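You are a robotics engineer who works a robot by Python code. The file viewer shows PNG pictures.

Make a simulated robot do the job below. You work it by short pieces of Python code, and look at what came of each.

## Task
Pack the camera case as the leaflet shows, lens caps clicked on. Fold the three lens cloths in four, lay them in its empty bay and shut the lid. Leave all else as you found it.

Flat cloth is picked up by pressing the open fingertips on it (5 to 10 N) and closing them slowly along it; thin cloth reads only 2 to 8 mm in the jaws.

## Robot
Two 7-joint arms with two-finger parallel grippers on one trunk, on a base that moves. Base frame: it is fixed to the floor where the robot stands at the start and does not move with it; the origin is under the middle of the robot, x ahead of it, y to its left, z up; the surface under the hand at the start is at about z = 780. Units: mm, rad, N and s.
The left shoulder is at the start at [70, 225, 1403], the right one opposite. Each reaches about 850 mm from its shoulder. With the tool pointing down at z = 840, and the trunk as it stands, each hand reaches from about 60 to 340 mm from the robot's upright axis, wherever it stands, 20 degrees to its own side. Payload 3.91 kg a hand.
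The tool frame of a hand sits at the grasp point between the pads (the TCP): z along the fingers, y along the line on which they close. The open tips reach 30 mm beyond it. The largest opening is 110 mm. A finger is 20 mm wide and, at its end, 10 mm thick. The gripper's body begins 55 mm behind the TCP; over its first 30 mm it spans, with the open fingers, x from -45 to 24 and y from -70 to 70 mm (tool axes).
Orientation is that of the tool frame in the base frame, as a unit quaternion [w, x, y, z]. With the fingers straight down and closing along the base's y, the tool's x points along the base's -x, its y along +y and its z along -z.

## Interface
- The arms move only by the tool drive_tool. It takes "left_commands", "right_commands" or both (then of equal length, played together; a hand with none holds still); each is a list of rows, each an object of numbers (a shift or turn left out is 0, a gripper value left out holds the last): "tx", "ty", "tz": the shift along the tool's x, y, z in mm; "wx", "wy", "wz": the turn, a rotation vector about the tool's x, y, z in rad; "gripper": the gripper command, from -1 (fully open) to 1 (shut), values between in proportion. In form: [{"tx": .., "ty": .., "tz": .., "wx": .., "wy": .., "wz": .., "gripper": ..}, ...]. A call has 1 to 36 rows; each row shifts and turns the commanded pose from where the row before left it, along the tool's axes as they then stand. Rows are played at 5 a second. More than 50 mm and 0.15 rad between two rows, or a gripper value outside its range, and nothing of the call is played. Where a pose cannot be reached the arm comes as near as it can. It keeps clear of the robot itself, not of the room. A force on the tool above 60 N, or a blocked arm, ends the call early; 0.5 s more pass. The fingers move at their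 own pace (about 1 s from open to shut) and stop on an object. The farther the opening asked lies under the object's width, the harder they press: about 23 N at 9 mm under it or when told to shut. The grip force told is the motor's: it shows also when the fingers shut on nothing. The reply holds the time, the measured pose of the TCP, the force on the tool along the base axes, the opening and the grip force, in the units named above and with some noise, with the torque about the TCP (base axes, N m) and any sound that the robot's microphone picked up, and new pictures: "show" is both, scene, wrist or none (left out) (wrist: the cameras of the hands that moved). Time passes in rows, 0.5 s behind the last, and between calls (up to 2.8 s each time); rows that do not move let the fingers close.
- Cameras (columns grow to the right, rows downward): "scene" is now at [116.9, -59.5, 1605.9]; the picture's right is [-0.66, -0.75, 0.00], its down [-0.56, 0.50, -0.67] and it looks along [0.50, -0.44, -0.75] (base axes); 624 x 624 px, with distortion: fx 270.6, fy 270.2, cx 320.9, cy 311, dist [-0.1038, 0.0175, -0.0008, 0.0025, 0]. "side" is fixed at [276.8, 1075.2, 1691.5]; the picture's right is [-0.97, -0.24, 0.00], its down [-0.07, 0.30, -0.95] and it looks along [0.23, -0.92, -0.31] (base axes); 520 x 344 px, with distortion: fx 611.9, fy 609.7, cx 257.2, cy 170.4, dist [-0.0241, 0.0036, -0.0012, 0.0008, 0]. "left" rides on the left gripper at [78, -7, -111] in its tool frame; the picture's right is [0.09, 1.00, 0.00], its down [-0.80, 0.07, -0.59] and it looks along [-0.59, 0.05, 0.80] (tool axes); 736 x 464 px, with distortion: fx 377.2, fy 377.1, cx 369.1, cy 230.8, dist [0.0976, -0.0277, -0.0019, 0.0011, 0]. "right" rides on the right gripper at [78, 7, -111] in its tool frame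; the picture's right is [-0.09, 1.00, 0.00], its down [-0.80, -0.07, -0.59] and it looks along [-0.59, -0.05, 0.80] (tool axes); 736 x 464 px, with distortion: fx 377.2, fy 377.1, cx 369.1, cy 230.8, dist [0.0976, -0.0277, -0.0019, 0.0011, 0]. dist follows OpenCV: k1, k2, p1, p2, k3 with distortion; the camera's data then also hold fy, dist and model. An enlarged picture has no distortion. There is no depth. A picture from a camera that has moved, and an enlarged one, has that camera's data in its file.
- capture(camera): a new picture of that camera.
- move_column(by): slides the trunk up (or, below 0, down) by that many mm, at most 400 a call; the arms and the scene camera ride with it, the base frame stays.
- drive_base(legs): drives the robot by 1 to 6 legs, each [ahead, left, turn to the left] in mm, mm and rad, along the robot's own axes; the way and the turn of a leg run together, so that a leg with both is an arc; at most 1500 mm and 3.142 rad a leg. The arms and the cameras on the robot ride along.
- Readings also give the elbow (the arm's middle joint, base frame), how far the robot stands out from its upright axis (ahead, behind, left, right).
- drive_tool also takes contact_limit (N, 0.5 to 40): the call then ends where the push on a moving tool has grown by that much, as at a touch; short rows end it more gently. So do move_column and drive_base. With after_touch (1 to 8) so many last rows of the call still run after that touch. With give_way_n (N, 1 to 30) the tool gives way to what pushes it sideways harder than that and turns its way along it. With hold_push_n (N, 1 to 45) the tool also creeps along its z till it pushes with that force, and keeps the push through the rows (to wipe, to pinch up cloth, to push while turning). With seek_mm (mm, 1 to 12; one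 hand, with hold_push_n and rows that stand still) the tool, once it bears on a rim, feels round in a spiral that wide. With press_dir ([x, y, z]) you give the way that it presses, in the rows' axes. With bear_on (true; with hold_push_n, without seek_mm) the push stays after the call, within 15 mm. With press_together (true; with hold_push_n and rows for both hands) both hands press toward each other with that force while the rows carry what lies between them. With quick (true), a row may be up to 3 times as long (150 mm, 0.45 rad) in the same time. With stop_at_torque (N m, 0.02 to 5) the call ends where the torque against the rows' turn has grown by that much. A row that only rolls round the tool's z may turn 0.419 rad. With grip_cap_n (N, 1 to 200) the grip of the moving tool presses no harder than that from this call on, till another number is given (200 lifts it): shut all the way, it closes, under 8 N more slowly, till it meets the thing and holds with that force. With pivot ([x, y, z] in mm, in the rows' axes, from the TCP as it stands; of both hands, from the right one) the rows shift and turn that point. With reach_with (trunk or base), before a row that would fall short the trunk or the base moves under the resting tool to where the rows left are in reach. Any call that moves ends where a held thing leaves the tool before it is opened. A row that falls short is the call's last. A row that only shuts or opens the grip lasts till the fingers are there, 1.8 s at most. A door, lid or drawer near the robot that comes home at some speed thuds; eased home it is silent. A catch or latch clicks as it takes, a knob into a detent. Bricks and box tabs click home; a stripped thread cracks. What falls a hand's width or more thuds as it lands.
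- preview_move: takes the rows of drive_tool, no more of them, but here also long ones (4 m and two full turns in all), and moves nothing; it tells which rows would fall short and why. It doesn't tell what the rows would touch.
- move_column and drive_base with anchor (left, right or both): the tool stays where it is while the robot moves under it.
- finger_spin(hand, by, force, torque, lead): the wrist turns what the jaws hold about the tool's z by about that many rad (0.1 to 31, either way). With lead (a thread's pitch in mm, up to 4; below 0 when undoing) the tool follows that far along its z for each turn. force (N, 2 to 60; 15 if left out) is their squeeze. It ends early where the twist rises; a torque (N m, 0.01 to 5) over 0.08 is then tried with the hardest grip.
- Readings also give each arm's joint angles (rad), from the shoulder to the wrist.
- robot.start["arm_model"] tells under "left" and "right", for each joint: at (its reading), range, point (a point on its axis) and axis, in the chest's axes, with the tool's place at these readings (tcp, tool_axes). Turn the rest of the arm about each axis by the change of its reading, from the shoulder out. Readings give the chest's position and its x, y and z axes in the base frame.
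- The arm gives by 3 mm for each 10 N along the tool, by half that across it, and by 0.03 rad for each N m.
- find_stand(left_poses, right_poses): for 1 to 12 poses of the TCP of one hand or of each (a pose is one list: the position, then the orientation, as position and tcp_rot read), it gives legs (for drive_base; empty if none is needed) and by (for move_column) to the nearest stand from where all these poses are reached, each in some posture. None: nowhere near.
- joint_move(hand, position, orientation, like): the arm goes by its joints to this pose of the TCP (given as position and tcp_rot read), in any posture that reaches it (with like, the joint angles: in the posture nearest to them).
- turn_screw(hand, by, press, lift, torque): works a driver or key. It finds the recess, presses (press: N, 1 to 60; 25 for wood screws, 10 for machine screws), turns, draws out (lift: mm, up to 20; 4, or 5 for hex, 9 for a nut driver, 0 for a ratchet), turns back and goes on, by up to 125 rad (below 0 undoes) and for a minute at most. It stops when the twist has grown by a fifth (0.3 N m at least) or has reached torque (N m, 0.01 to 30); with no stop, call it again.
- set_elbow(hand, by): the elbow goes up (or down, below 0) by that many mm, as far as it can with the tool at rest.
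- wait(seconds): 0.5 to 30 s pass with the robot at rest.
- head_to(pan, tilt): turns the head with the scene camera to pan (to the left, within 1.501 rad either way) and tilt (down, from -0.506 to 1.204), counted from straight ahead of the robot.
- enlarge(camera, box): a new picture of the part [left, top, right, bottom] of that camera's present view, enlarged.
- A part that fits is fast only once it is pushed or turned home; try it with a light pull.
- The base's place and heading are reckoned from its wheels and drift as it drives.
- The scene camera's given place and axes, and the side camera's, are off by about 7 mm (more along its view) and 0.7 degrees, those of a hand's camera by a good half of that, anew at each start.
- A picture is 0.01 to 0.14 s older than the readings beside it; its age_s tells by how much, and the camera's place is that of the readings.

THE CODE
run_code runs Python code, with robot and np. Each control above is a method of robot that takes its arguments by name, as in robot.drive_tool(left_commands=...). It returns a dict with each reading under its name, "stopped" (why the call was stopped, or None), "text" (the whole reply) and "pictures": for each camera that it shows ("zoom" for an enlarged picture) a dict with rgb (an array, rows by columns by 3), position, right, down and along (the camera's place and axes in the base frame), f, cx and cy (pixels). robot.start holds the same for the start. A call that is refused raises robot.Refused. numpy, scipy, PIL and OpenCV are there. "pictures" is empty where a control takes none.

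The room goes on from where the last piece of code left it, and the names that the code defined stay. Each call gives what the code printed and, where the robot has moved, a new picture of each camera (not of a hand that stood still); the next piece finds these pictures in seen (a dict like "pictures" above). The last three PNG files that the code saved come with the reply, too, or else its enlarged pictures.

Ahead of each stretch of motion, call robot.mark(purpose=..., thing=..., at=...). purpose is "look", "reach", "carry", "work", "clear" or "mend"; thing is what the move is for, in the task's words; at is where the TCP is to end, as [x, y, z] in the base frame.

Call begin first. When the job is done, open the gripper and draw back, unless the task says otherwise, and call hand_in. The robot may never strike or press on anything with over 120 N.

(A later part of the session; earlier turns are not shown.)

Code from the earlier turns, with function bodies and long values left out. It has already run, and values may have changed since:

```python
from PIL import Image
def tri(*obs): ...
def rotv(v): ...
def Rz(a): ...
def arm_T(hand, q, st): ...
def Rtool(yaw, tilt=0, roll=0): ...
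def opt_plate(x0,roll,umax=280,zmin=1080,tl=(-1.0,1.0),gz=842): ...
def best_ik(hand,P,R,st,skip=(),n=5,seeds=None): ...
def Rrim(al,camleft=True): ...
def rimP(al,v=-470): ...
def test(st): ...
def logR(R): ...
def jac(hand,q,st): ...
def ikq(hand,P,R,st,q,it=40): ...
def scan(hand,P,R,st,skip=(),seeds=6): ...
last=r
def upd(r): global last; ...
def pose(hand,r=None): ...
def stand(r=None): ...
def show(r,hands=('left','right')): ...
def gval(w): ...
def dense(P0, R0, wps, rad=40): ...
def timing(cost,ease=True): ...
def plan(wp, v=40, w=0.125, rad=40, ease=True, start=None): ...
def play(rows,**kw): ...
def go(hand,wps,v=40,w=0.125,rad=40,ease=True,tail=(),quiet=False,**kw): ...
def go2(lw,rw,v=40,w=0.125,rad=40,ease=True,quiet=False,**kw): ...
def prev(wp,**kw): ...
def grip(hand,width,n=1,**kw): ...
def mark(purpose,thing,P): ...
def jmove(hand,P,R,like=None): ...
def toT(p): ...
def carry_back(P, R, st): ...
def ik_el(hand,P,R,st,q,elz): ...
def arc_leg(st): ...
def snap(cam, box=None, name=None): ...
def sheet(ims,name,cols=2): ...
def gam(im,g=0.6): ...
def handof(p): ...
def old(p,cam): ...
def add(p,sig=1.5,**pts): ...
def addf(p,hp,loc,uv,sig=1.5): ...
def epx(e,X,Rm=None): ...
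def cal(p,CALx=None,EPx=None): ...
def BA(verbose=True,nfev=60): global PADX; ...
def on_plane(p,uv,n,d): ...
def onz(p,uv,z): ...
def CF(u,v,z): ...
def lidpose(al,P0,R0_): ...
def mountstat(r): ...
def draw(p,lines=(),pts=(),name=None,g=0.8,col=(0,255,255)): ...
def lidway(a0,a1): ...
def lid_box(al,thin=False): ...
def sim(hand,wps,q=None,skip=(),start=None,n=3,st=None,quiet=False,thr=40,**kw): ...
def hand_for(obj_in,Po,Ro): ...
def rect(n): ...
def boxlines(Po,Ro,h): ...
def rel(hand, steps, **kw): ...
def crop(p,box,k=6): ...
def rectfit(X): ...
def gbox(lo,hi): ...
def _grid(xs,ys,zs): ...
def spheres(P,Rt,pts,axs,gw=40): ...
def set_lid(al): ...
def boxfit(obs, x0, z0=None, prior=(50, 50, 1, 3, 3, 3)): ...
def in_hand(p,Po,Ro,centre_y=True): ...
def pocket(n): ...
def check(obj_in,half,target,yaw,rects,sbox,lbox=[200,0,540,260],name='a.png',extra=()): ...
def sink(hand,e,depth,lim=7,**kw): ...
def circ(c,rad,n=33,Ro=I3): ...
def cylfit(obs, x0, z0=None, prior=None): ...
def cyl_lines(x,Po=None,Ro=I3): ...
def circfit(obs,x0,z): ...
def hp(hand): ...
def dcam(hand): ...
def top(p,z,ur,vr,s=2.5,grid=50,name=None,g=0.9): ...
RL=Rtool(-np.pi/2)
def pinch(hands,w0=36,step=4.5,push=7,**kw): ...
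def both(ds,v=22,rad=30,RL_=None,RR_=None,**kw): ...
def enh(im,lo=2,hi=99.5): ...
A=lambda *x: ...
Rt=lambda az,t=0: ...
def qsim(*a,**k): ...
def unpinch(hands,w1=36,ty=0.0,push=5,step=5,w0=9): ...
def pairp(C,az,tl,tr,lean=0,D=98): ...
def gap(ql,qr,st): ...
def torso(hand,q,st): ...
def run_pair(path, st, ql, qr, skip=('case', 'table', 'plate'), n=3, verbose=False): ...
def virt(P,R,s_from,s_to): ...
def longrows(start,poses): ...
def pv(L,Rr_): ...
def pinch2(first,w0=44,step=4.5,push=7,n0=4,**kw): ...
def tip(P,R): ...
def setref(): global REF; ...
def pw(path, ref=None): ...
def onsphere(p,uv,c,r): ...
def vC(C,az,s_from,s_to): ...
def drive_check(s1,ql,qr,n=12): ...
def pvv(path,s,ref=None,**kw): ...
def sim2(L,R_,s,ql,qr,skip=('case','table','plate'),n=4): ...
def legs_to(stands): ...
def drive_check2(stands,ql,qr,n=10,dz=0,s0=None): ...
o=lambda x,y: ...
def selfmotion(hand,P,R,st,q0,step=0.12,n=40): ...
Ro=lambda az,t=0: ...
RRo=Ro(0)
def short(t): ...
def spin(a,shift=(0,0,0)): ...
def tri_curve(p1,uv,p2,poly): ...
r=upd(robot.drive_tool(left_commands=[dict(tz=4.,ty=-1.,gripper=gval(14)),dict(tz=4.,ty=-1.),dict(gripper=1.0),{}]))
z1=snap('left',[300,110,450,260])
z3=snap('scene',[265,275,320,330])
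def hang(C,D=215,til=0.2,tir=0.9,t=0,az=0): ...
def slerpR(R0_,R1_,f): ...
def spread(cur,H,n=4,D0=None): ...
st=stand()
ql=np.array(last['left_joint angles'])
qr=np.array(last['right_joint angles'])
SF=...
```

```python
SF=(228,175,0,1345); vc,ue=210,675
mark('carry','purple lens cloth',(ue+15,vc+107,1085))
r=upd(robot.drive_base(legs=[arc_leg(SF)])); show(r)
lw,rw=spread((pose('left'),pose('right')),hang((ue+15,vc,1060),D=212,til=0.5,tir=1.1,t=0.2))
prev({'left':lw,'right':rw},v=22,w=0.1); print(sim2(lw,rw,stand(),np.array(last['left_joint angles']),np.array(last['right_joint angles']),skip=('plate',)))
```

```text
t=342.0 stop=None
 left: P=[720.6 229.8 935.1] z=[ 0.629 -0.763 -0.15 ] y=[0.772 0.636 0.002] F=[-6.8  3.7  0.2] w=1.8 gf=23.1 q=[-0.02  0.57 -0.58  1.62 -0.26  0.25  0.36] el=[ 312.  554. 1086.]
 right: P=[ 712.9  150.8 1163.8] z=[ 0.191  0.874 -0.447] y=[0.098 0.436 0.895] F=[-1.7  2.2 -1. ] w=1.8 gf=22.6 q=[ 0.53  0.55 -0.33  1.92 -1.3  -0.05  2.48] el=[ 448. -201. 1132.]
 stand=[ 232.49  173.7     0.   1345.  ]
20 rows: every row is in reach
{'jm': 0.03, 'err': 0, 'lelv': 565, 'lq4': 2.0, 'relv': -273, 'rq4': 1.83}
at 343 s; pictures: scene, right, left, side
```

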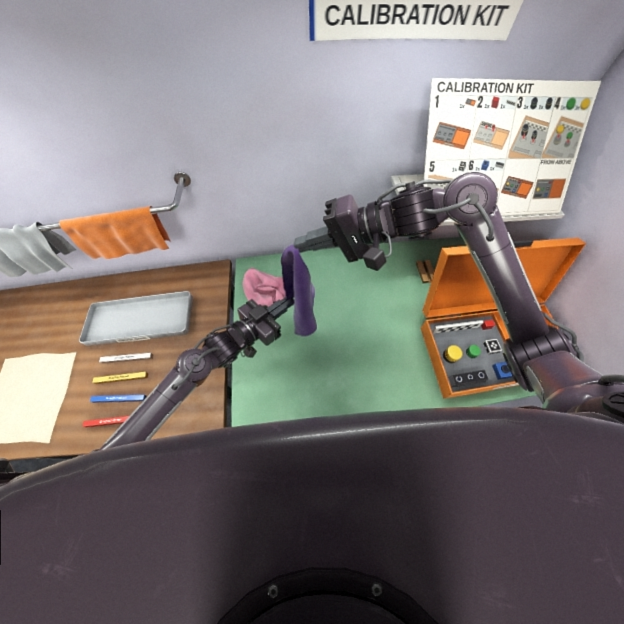

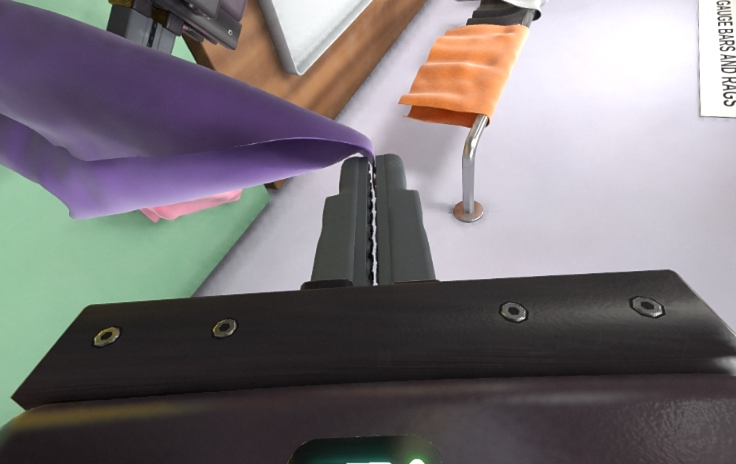

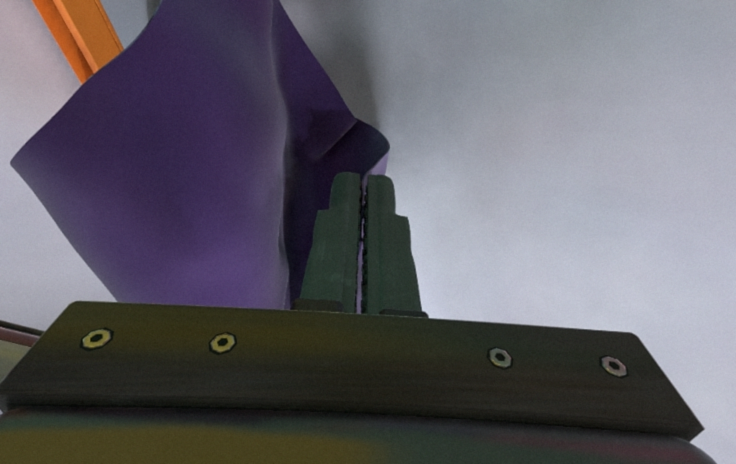

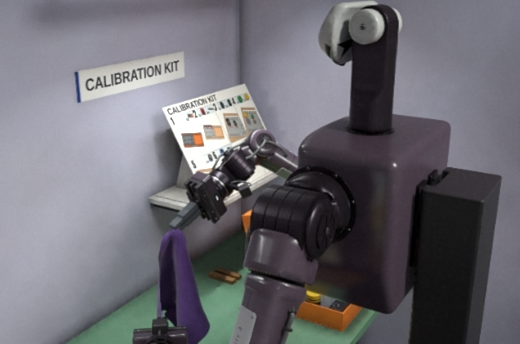

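```python
r=go2(lw,rw,v=22,w=0.1)
zs=snap('scene',[215,220,375,380]); Image.fromarray(gam(zs['rgb'],0.8)).save('a.png')
```

```text
t=351.2 stop=None
 left: P=[ 684.8  330.  1085.7] z=[ 0.175 -0.484 -0.857] y=[0.98  0.003 0.198] F=[-3.6  1.6 -2. ] w=1.8 gf=23.2 q=[ 0.8   1.   -0.73  2.02 -1.37 -0.08  0.75] el=[ 434.  646. 1235.]
 right: P=[ 687.9   77.9 1073.2] z=[ 0.091  0.89  -0.447] y=[-0.979 -0.002 -0.203] F=[-1.8  2.9 -0.1] w=1.8 gf=22.8 q=[ 0.44  0.92 -0.56  1.85 -1.03  0.33  0.43] el=[ 397. -281. 1181.]
 stand=[ 232.52  173.61    0.   1344.4 ] left joints allow a turn about the tool's z of: [3.84, -2.269] right joints allow a turn about the tool's z of: [2.618, -3.665]
at 351 s; pictures: scene, right, left, side, a.png
```

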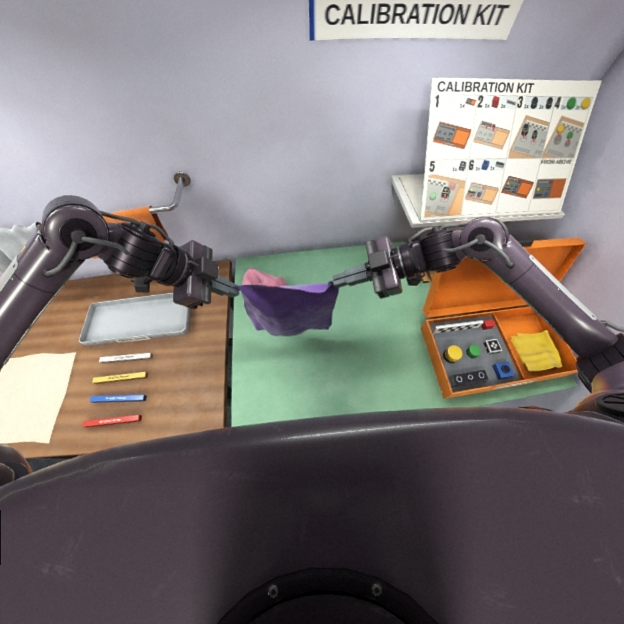

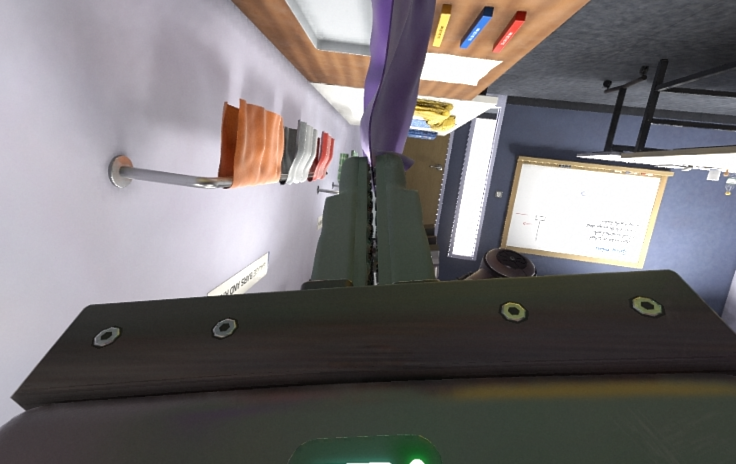

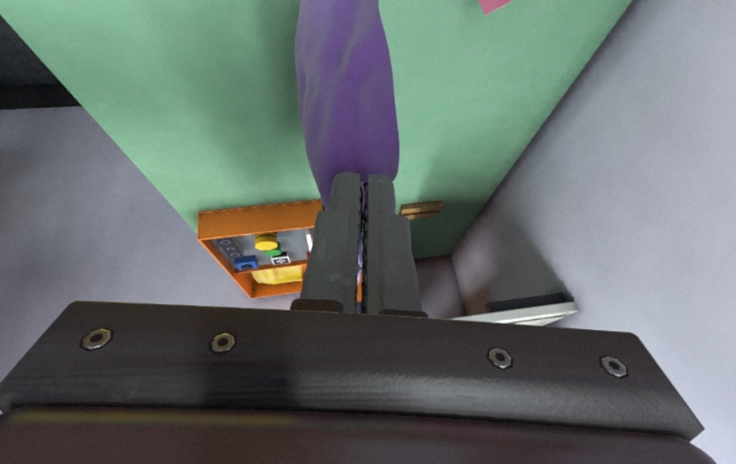

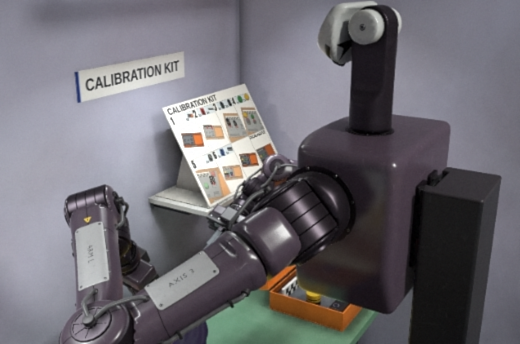

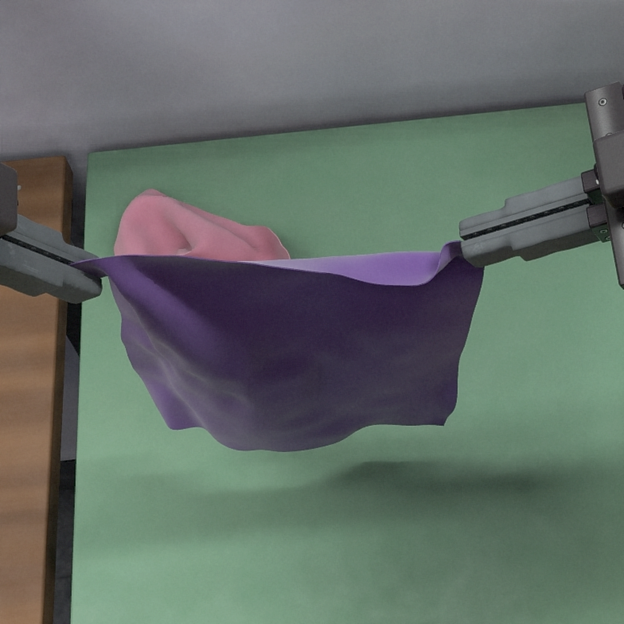

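```python
for uv in [(76,262),(120,330),(172,428),(250,450),(445,425),(485,265),(462,243),(400,285)]: print(uv,on_plane(zs,uv,[1,0,0],690),on_plane(zs,uv,[1,0,0],705))
z5=snap('scene',[232,275,292,340]); z6=snap('left',[270,0,440,220]); z7=snap('scene',[295,265,350,335])
sheet([gam(z5['rgb'],0.6),gam(z7['rgb'],0.6),gam(z6['rgb'],0.7)],'a.png')
```

```text
(76, 262) [ 690.   316.8 1079.4] [ 705.   323.5 1059. ]
(120, 330) [ 690.   311.7 1007.1] [705.  318.2 983.5]
(172, 428) [690.  309.7 870. ] [705.  316.1 840.2]
(250, 450) [690.  261.3 819.5] [705.  265.5 787.4]
(445, 425) [690.  111.6 827.9] [705.  109.1 796.2]
(485, 265) [ 690.    91.9 1038.8] [ 705.    88.6 1016.7]
(462, 243) [ 690.   106.3 1063. ] [ 705.   103.6 1041.9]
(400, 285) [ 690.   142.1 1026.4] [ 705.   141.  1003.7]
at 351 s; pictures: a.png
```

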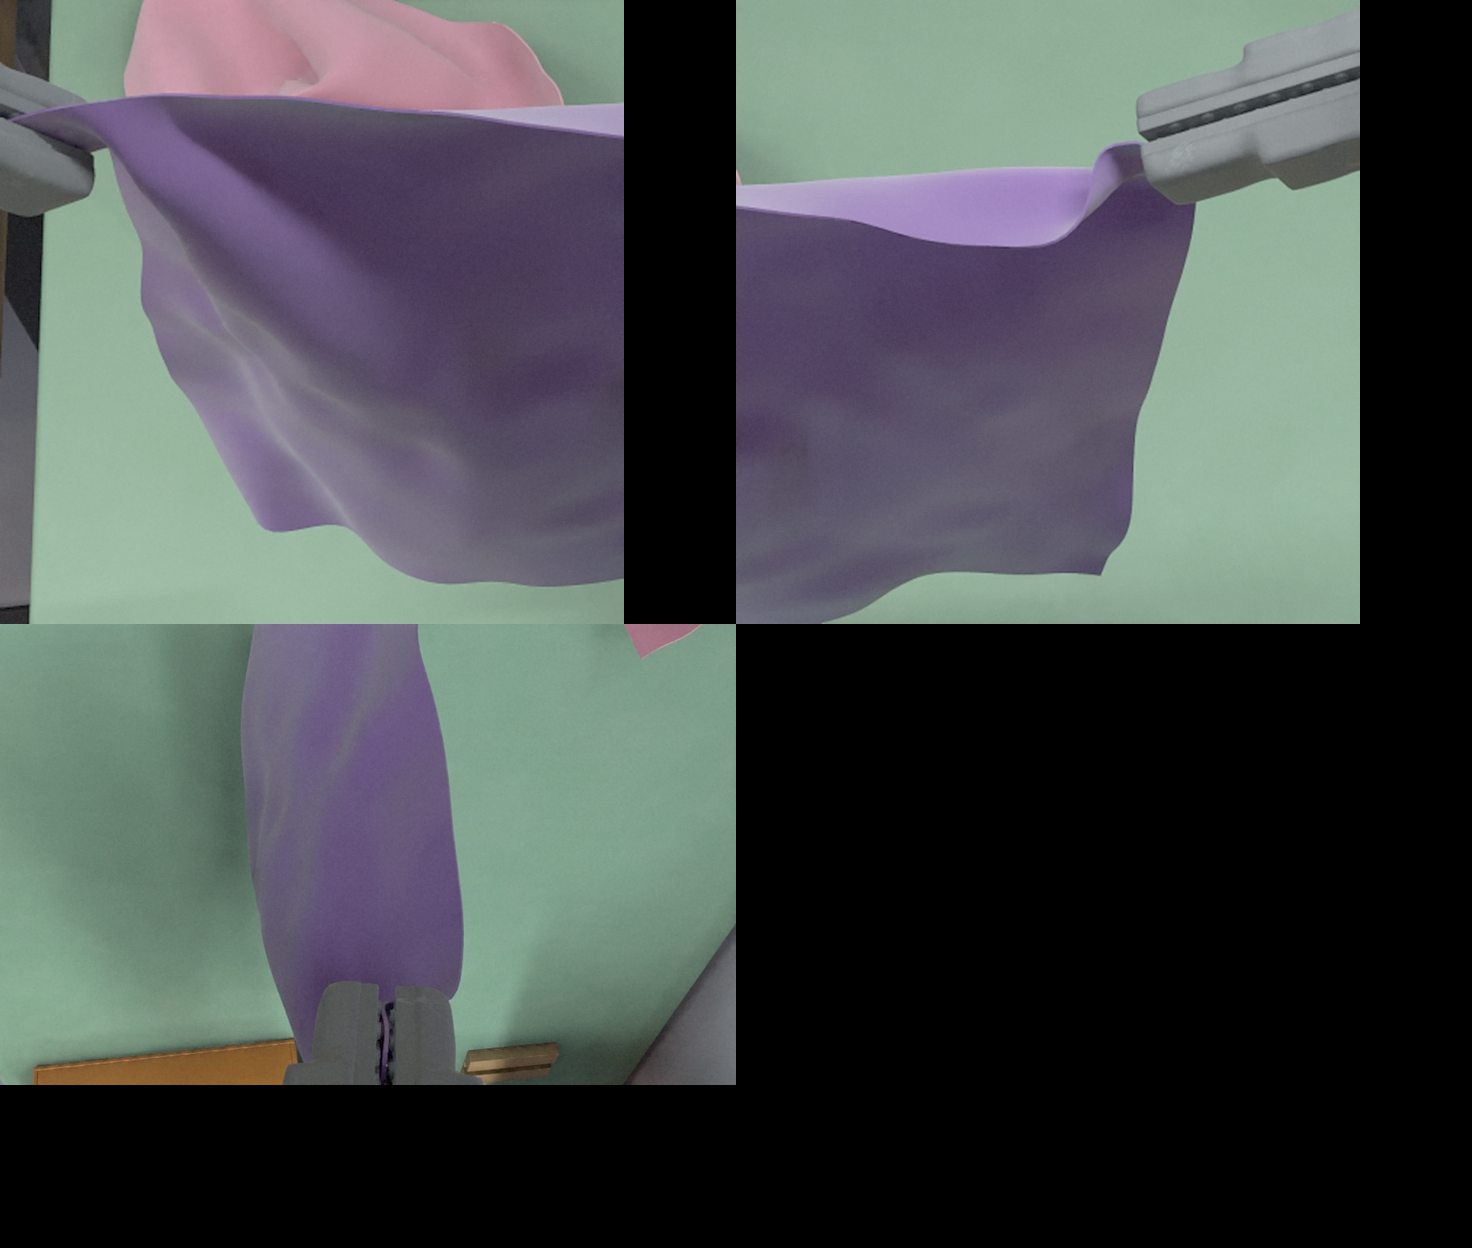

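```python
def hang2(C,D=222,t=0.,phi=0.2,beta=0.7,til=0.0,dl=(0,0,0),dr=(0,0,0)):
    C=np.array(C,float); Rl=rotv([0,-t,0])@rotv([-til,0,0])@RL; Rr=rotv([0,phi,0])@Rz(-beta)@Rtool(np.pi/2,np.pi/2)
    return (C+A(0,D/2,0)+dl-30*Rl[:,2],Rl),(C-A(0,D/2,0)+dr-30*Rr[:,2],Rr)
st=stand(); ql=np.array(last['left_joint angles']); qr=np.array(last['right_joint angles'])
H=[hang2((ue+15,vc,1045),t=0.25,phi=0.1,beta=0.6,dl=(0,0,-6)),hang2((ue,vc,1005),t=0.3,phi=0.1,beta=0.6),hang2((ue-120,vc,895),t=0.1,phi=0.55),hang2((ue-50,vc,870),t=-0.2,phi=1.0,beta=0.8),hang2((ue,vc,790),t=-0.4,phi=1.5,beta=0.85)]
print(H[-1][1][1].round(2))
lw=[h[0] for h in H]; rw=[h[1] for h in H]
prev({'left':lw,'right':rw},v=25); print(sim2(lw,rw,st,ql,qr,skip=('plate',)))
```

```text
[[-1.   -0.05  0.05]
 [-0.    0.75  0.66]
 [-0.07  0.66 -0.75]]
23 rows: every row is in reach
{'jm': 0.0, 'err': 0, 'lelv': 429, 'lq4': 0.71, 'relv': -289, 'rq4': 1.24}
at 351 s; pictures: scene, side
```

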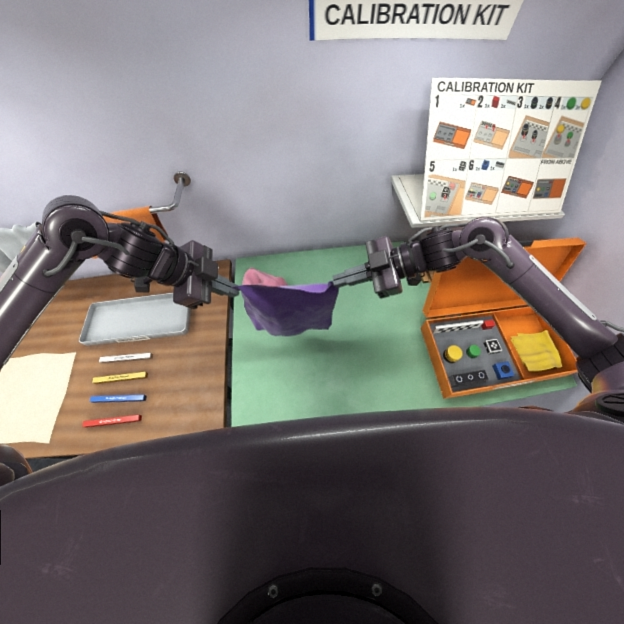

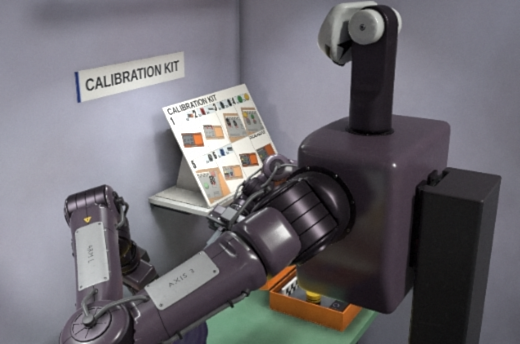

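```python
mark('work','purple lens cloth',lw[0][0])
r=go2(lw[:1],rw[:1],v=20,w=0.11)
zs=snap('scene',[215,220,375,380]); Image.fromarray(gam(zs['rgb'],0.7)).save('a.png')
```

```text
t=353.7 stop=None
 left: P=[ 682.9  320.6 1068.3] z=[ 0.249  0.007 -0.969] y=[ 0.969 -0.005  0.249] F=[-2.2 -0.3 -1. ] w=1.8 gf=22.7 q=[ 1.55  0.76 -1.61  2.04 -1.46 -0.28  1.26] el=[ 533.  593. 1340.]
 right: P=[ 673.3   73.6 1046.6] z=[ 0.565  0.823 -0.056] y=[-0.819  0.567  0.085] F=[-0.2  2.2  2.7] w=1.8 gf=23.3 q=[-0.27  0.77 -0.26  2.   -0.38  0.31  0.6 ] el=[ 260. -255. 1130.]
 stand=[ 232.52  173.61    0.   1345.3 ] left joints allow a turn about the tool's z of: [4.363, -1.745] right joints allow a turn about the tool's z of: [2.793, -3.84]
at 354 s; pictures: scene, right, left, side, a.png
```

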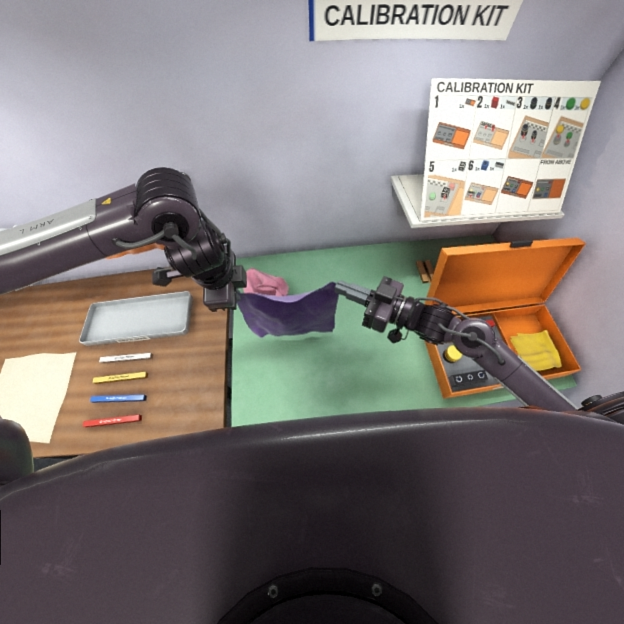

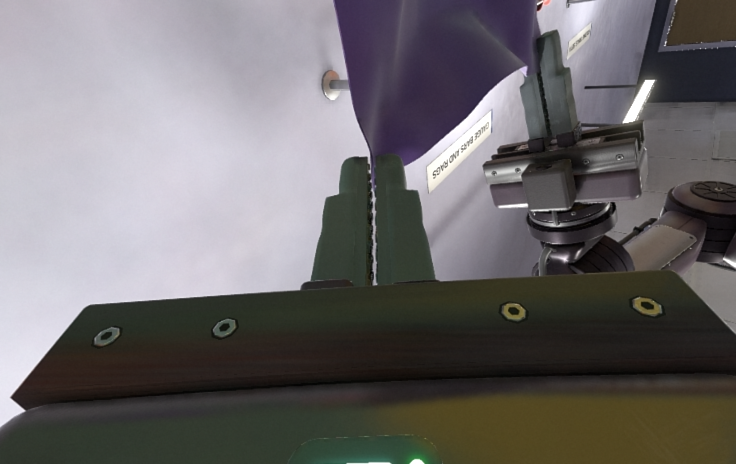

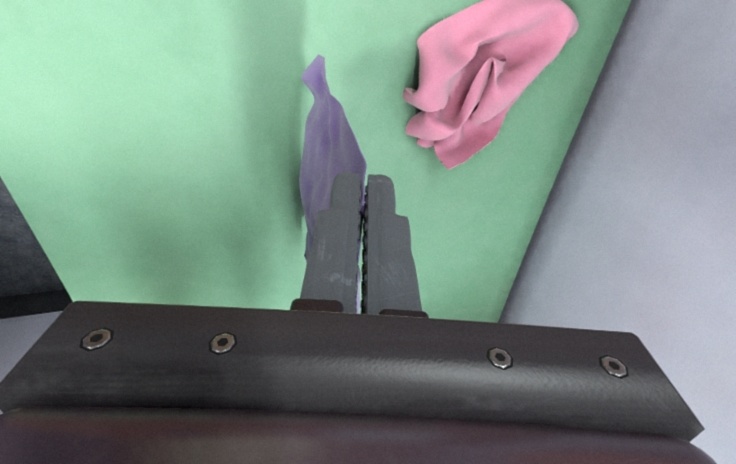

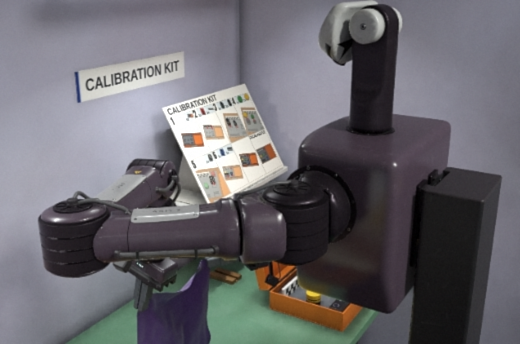

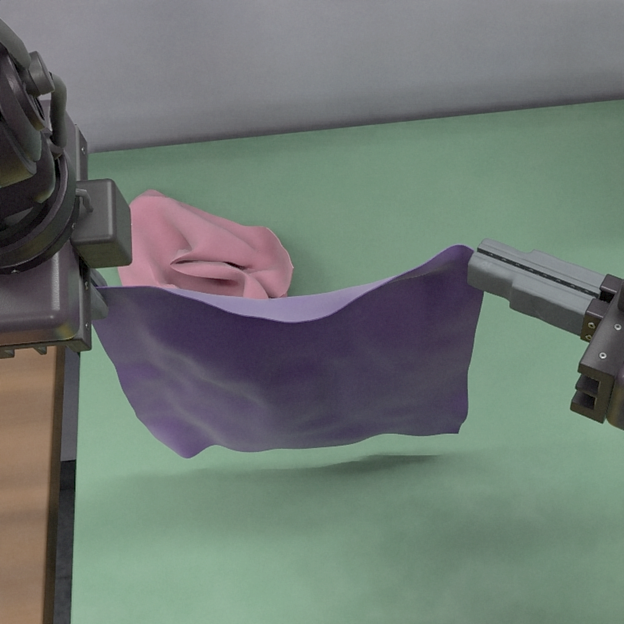

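```python
z6=snap('left',[270,40,400,150]); z5=snap('scene',[240,305,285,345]); z8=snap('side',[120,250,225,344])
sheet([gam(z6['rgb'],0.7),gam(z5['rgb'],0.6),gam(z8['rgb'],0.6)],'a.png')
for uv in [(188,458),(300,449),(459,433),(300,322),(100,288)]: print(uv,on_plane(zs,uv,[1,0,0],680),on_plane(zs,uv,[1,0,0],690))
a=snap('left'); print(tri((cal(a),(303,75)),(cal(zs),(188,458))))
```

```text
(188, 458) [680.  304.6 838.5] [690.  308.8 817.1]
(300, 449) [680.  222.  833.8] [690.  223.8 812.3]
(459, 433) [680.  102.  832.8] [690.  100.  811.2]
(300, 322) [ 680.   203.3 1012.6] [690.  204.4 996.6]
(100, 288) [ 680.   306.7 1067.8] [ 690.   311.  1053.4]
(array([691.4, 309.6, 813.7]), [0.2, 0.2])
at 354 s; pictures: a.png
```

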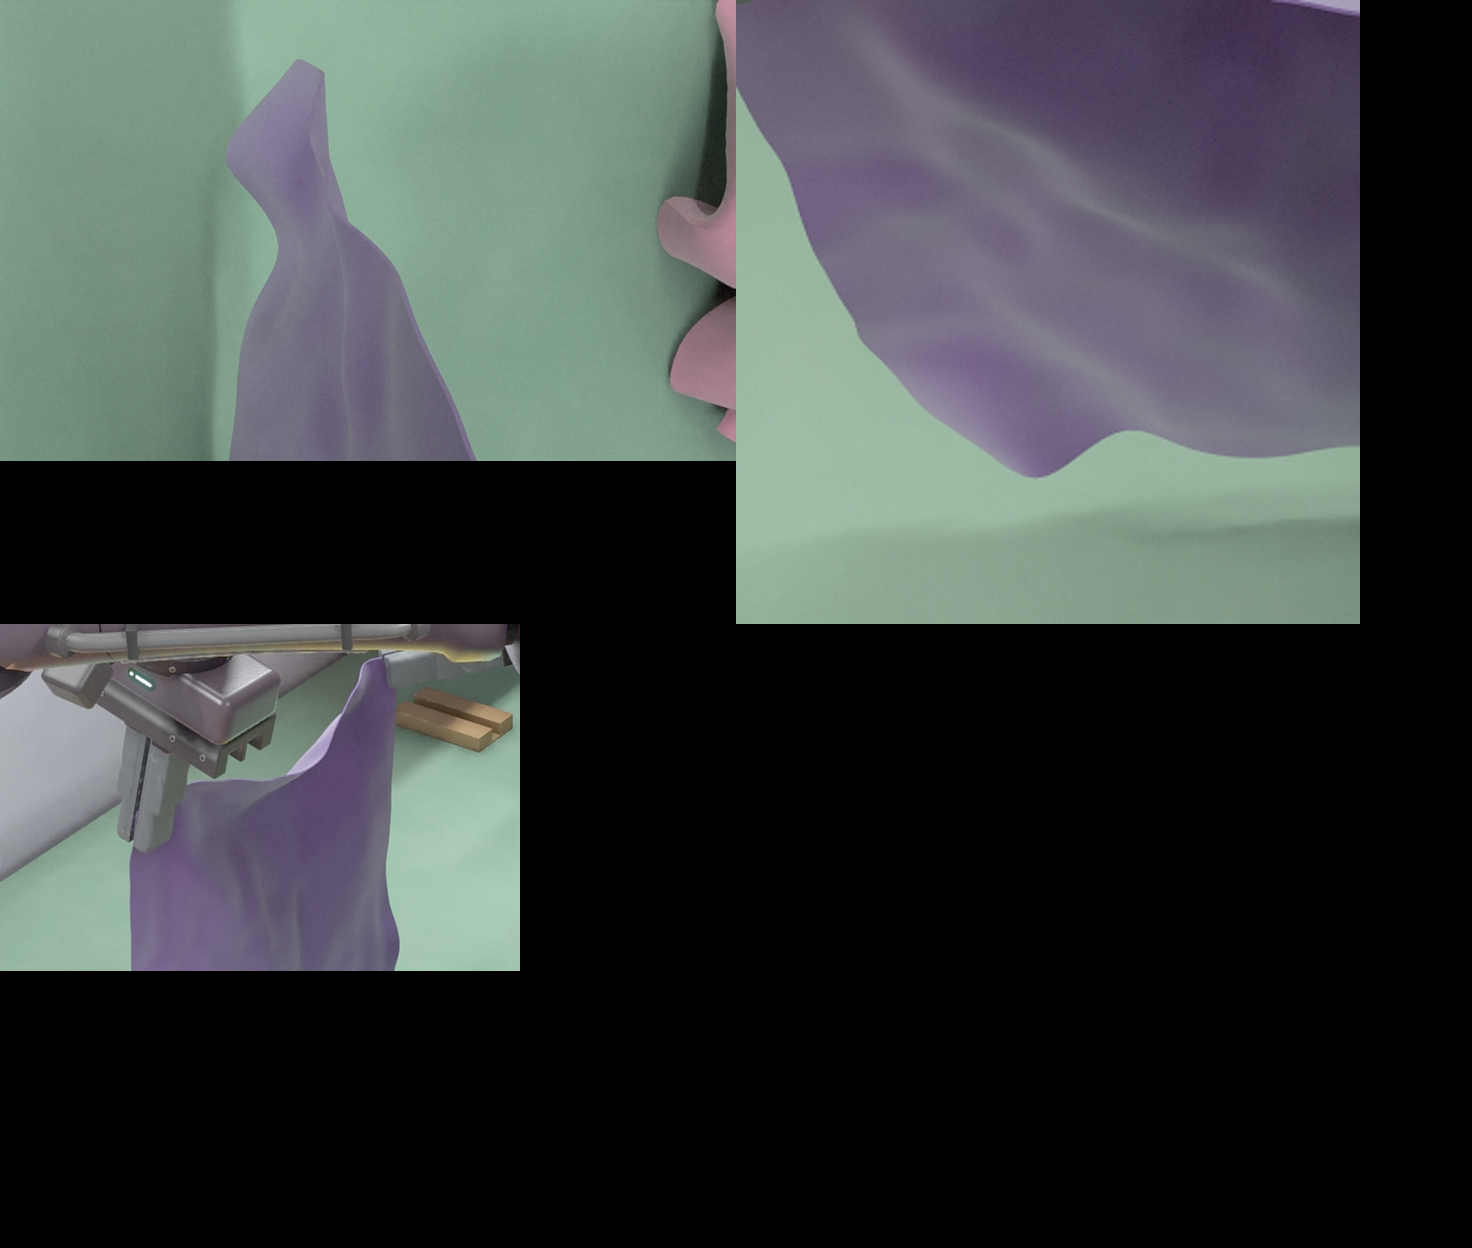

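```python
DP=231
H=[hang2((686,vc,1014),D=DP,t=0.25,phi=0.1,beta=0.6,dl=(0,0,-4)),hang2((630,vc,960),D=DP,t=0.2,phi=0.2,beta=0.6,dl=(0,0,-4)),hang2((540,vc,890),D=DP,t=0.1,phi=0.55,beta=0.65,dl=(0,0,-4))]
lw=[h[0] for h in H]; rw=[h[1] for h in H]
prev({'left':lw,'right':rw},v=18); print(sim2(lw,rw,stand(),np.array(last['left_joint angles']),np.array(last['right_joint angles']),skip=('plate',)))
```

```text
14 rows: every row is in reach
{'jm': 0.02, 'err': 0, 'lelv': 592, 'lq4': 2.16, 'relv': -256, 'rq4': 1.94}
at 354 s; pictures: scene, side
```

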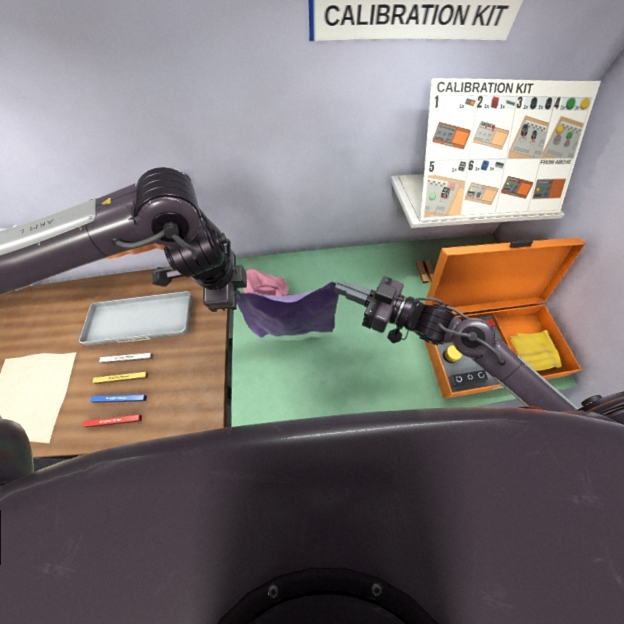

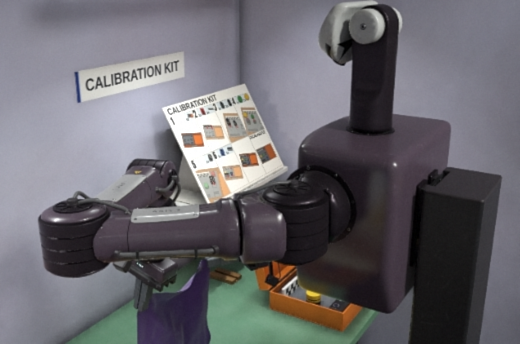

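```python
mark('work','purple lens cloth',lw[-1][0])
r=go2(lw,rw,v=18,rad=25)
zs=snap('scene',[215,300,365,425]); a=snap('left')
sheet([gam(zs['rgb'],0.7),top(zs,782,(500,720),(60,360),s=2.4,grid=25,g=0.7),top(a,782,(500,720),(60,360),s=2.4,grid=25,g=0.7)],'a.png')
```

```text
t=357.4 stop=None
 left: P=[536.8 324.8 915.7] z=[ 0.098 -0.002 -0.995] y=[0.995 0.006 0.098] F=[-2.1 -1.5 -0.4] w=1.8 gf=23.4 q=[ 1.34  0.77 -2.01  2.17 -1.12 -0.56  1.33] el=[ 521.  596. 1286.]
 right: P=[524.3  70.3 899.3] z=[ 0.51   0.799 -0.317] y=[-0.681  0.601  0.42 ] F=[1.  1.4 2.2] w=1.8 gf=22.7 q=[-0.65  0.77 -0.33  1.94 -0.33  0.29  0.62] el=[ 183. -254. 1159.]
 stand=[ 232.52  173.61    0.   1345.3 ] left joints allow a turn about the tool's z of: [4.538, -1.745] right joints allow a turn about the tool's z of: [2.793, -3.84]
at 358 s; pictures: scene, right, left, side, a.png
```

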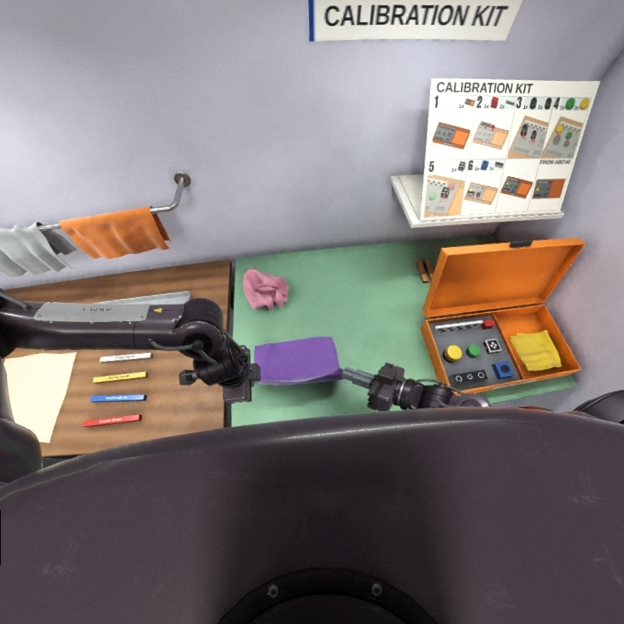

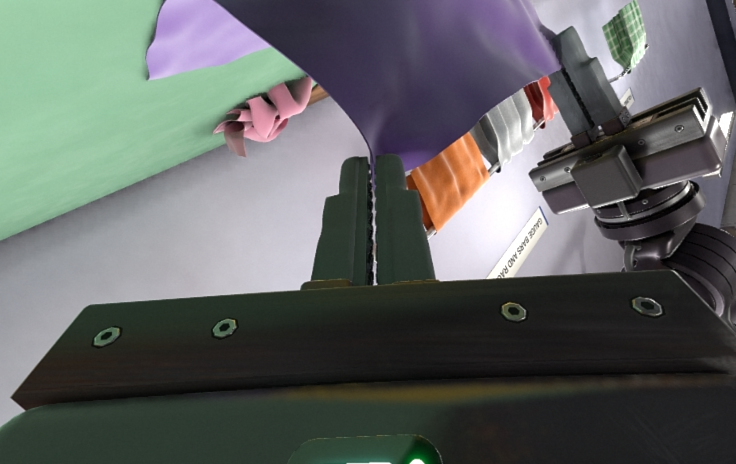

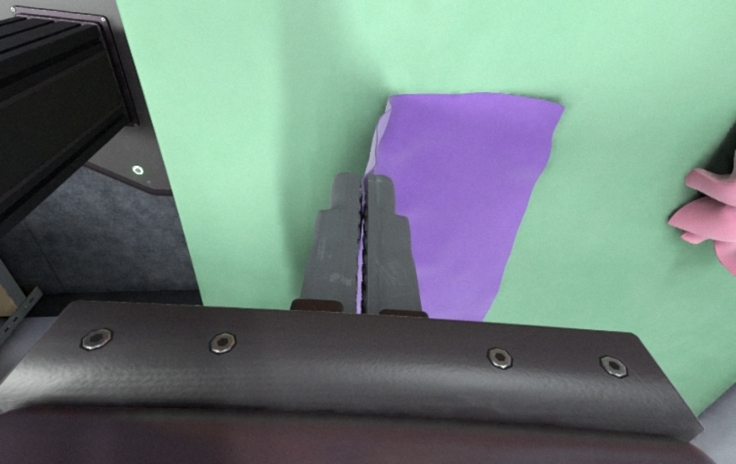

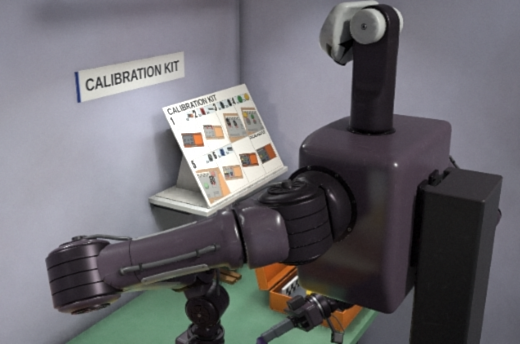

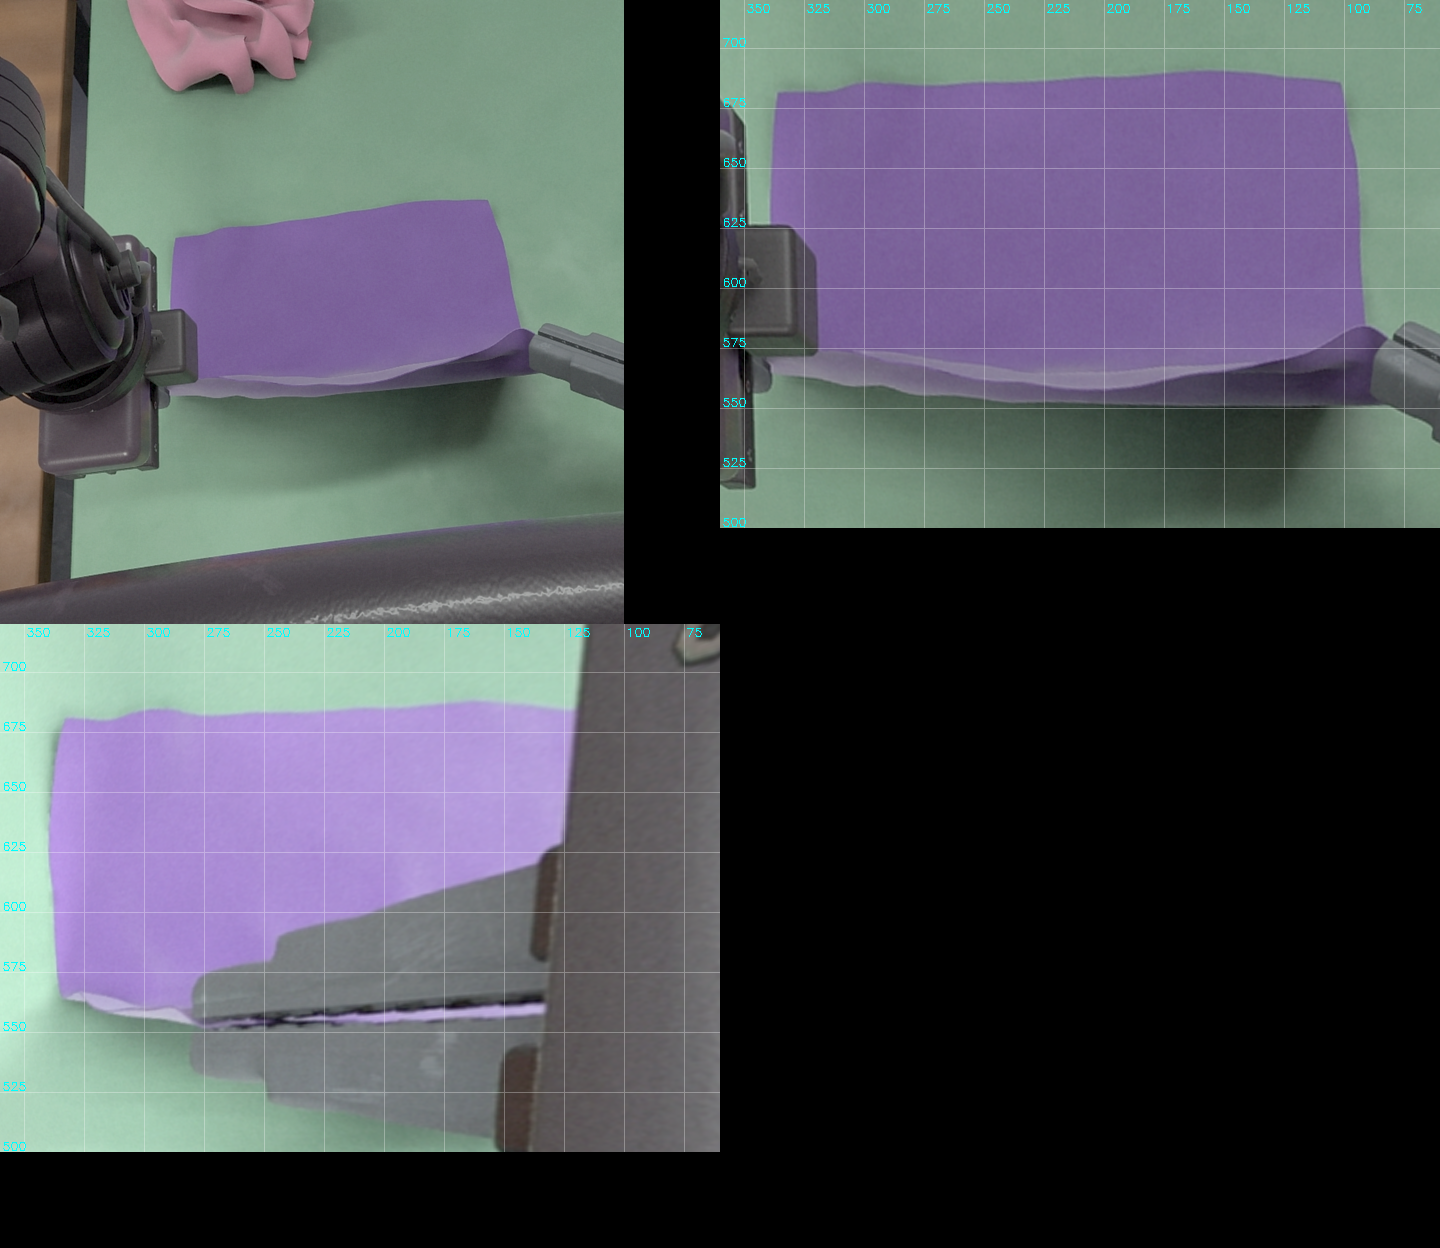

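```python
H=[hang2((590,vc+2,889),D=DP,t=0.0,phi=0.8,beta=0.72,dl=(-2,0,-4)),hang2((640,vc+3,860),D=DP,t=-0.2,phi=1.15,beta=0.8,dl=(-4,0,-3)),hang2((668,vc+4,815),D=DP,t=-0.35,phi=1.45,beta=0.85,dl=(-6,0,0),dr=(3,0,0))]
lw=[h[0] for h in H]; rw=[h[1] for h in H]
prev({'left':lw,'right':rw},v=16); print(sim2(lw,rw,stand(),np.array(last['left_joint angles']),np.array(last['right_joint angles']),skip=('plate',)))
mark('work','purple lens cloth',lw[-1][0])
r=go2(lw,rw,v=16,rad=25)
zs=snap('scene',[225,300,365,410]); a=snap('left'); b=snap('right')
sheet([gam(zs['rgb'],0.7),top(zs,782,(500,720),(60,360),s=2.4,grid=25,g=0.7)],'a.png')
```

```text
12 rows: every row is in reach
{'jm': 0.24, 'err': 0, 'lelv': 479, 'lq4': 1.09, 'relv': -255, 'rq4': 1.39}
t=361.1 stop=None
 left: P=[672.4 328.6 843.7] z=[-0.337 -0.    -0.942] y=[ 0.942 -0.003 -0.337] F=[-1.9 -0.8  0.7] w=1.8 gf=23.0 q=[ 1.28  0.34 -1.99  1.13 -1.22  0.22  0.81] el=[ 575.  484. 1254.]
 right: P=[669.2  78.9 837.8] z=[ 0.096  0.659 -0.746] y=[-0.082  0.752  0.654] F=[-0.4  2.9  0.4] w=1.8 gf=23.3 q=[ 0.22  0.53 -0.5   1.41 -1.1  -0.25  1.5 ] el=[ 375. -192. 1090.]
 stand=[ 232.52  173.61    0.   1344.1 ] left joints allow a turn about the tool's z of: [4.189, -2.269] right joints allow a turn about the tool's z of: [1.92, -5.411]
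at 361 s; pictures: scene, right, left, side, a.png
```

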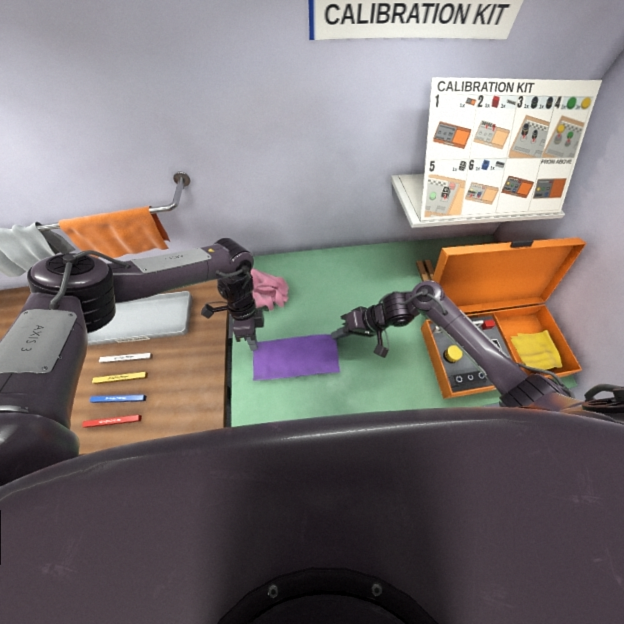

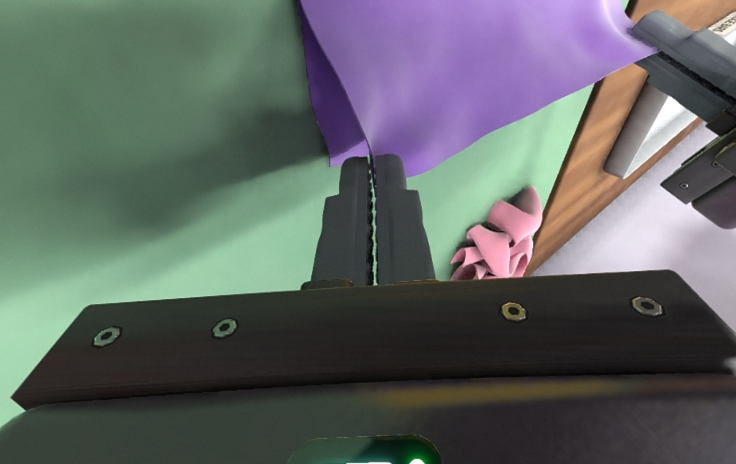

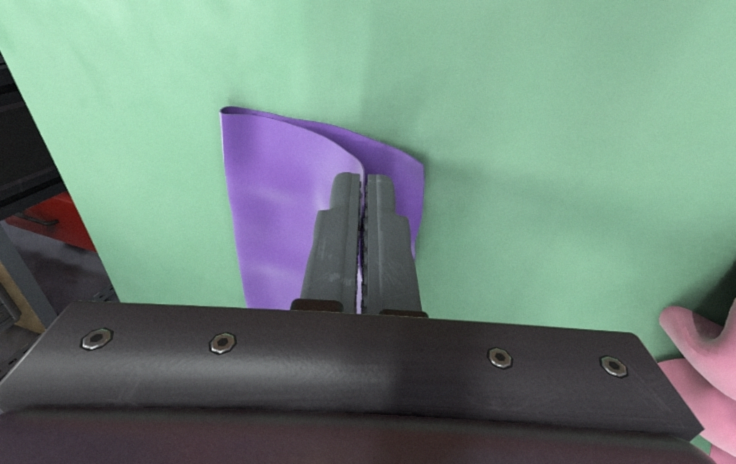

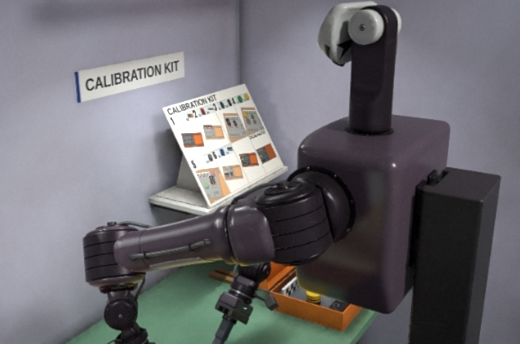

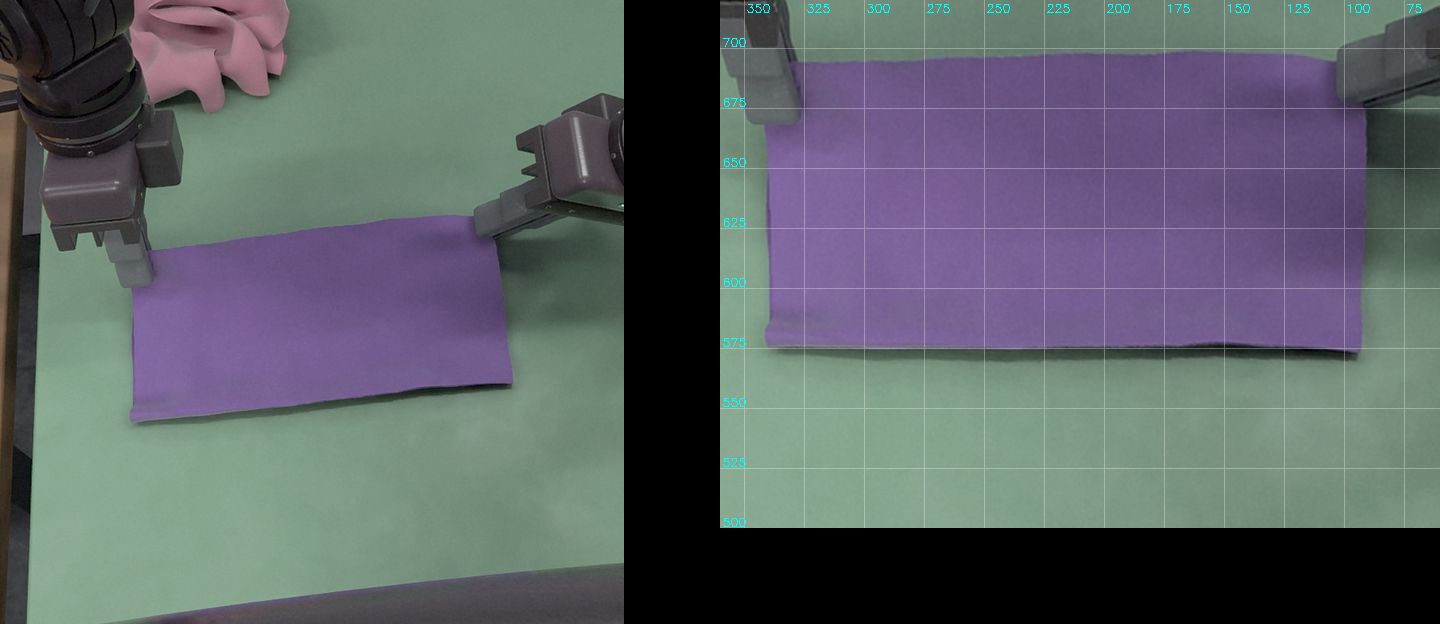

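```python
print('L corner',onz(a,(424,165),782),'fold',onz(a,(221,112),785),'R corner',onz(b,(331,167),782))
print(tip(*pose('left')).round(1),tip(*pose('right')).round(1))
z1=snap('left',[300,110,450,260]); z2=snap('right',[290,100,440,220]); sheet([gam(z1['rgb'],0.7),gam(z2['rgb'],0.7)],'a.png')
```

```text
L corner [680.5 332.1 782. ] fold [572.8 336.2 785. ] R corner [682.3  99.2 782. ]
[662.3 328.6 815.5] [672.1  98.7 815.4]
at 361 s; pictures: a.png
```

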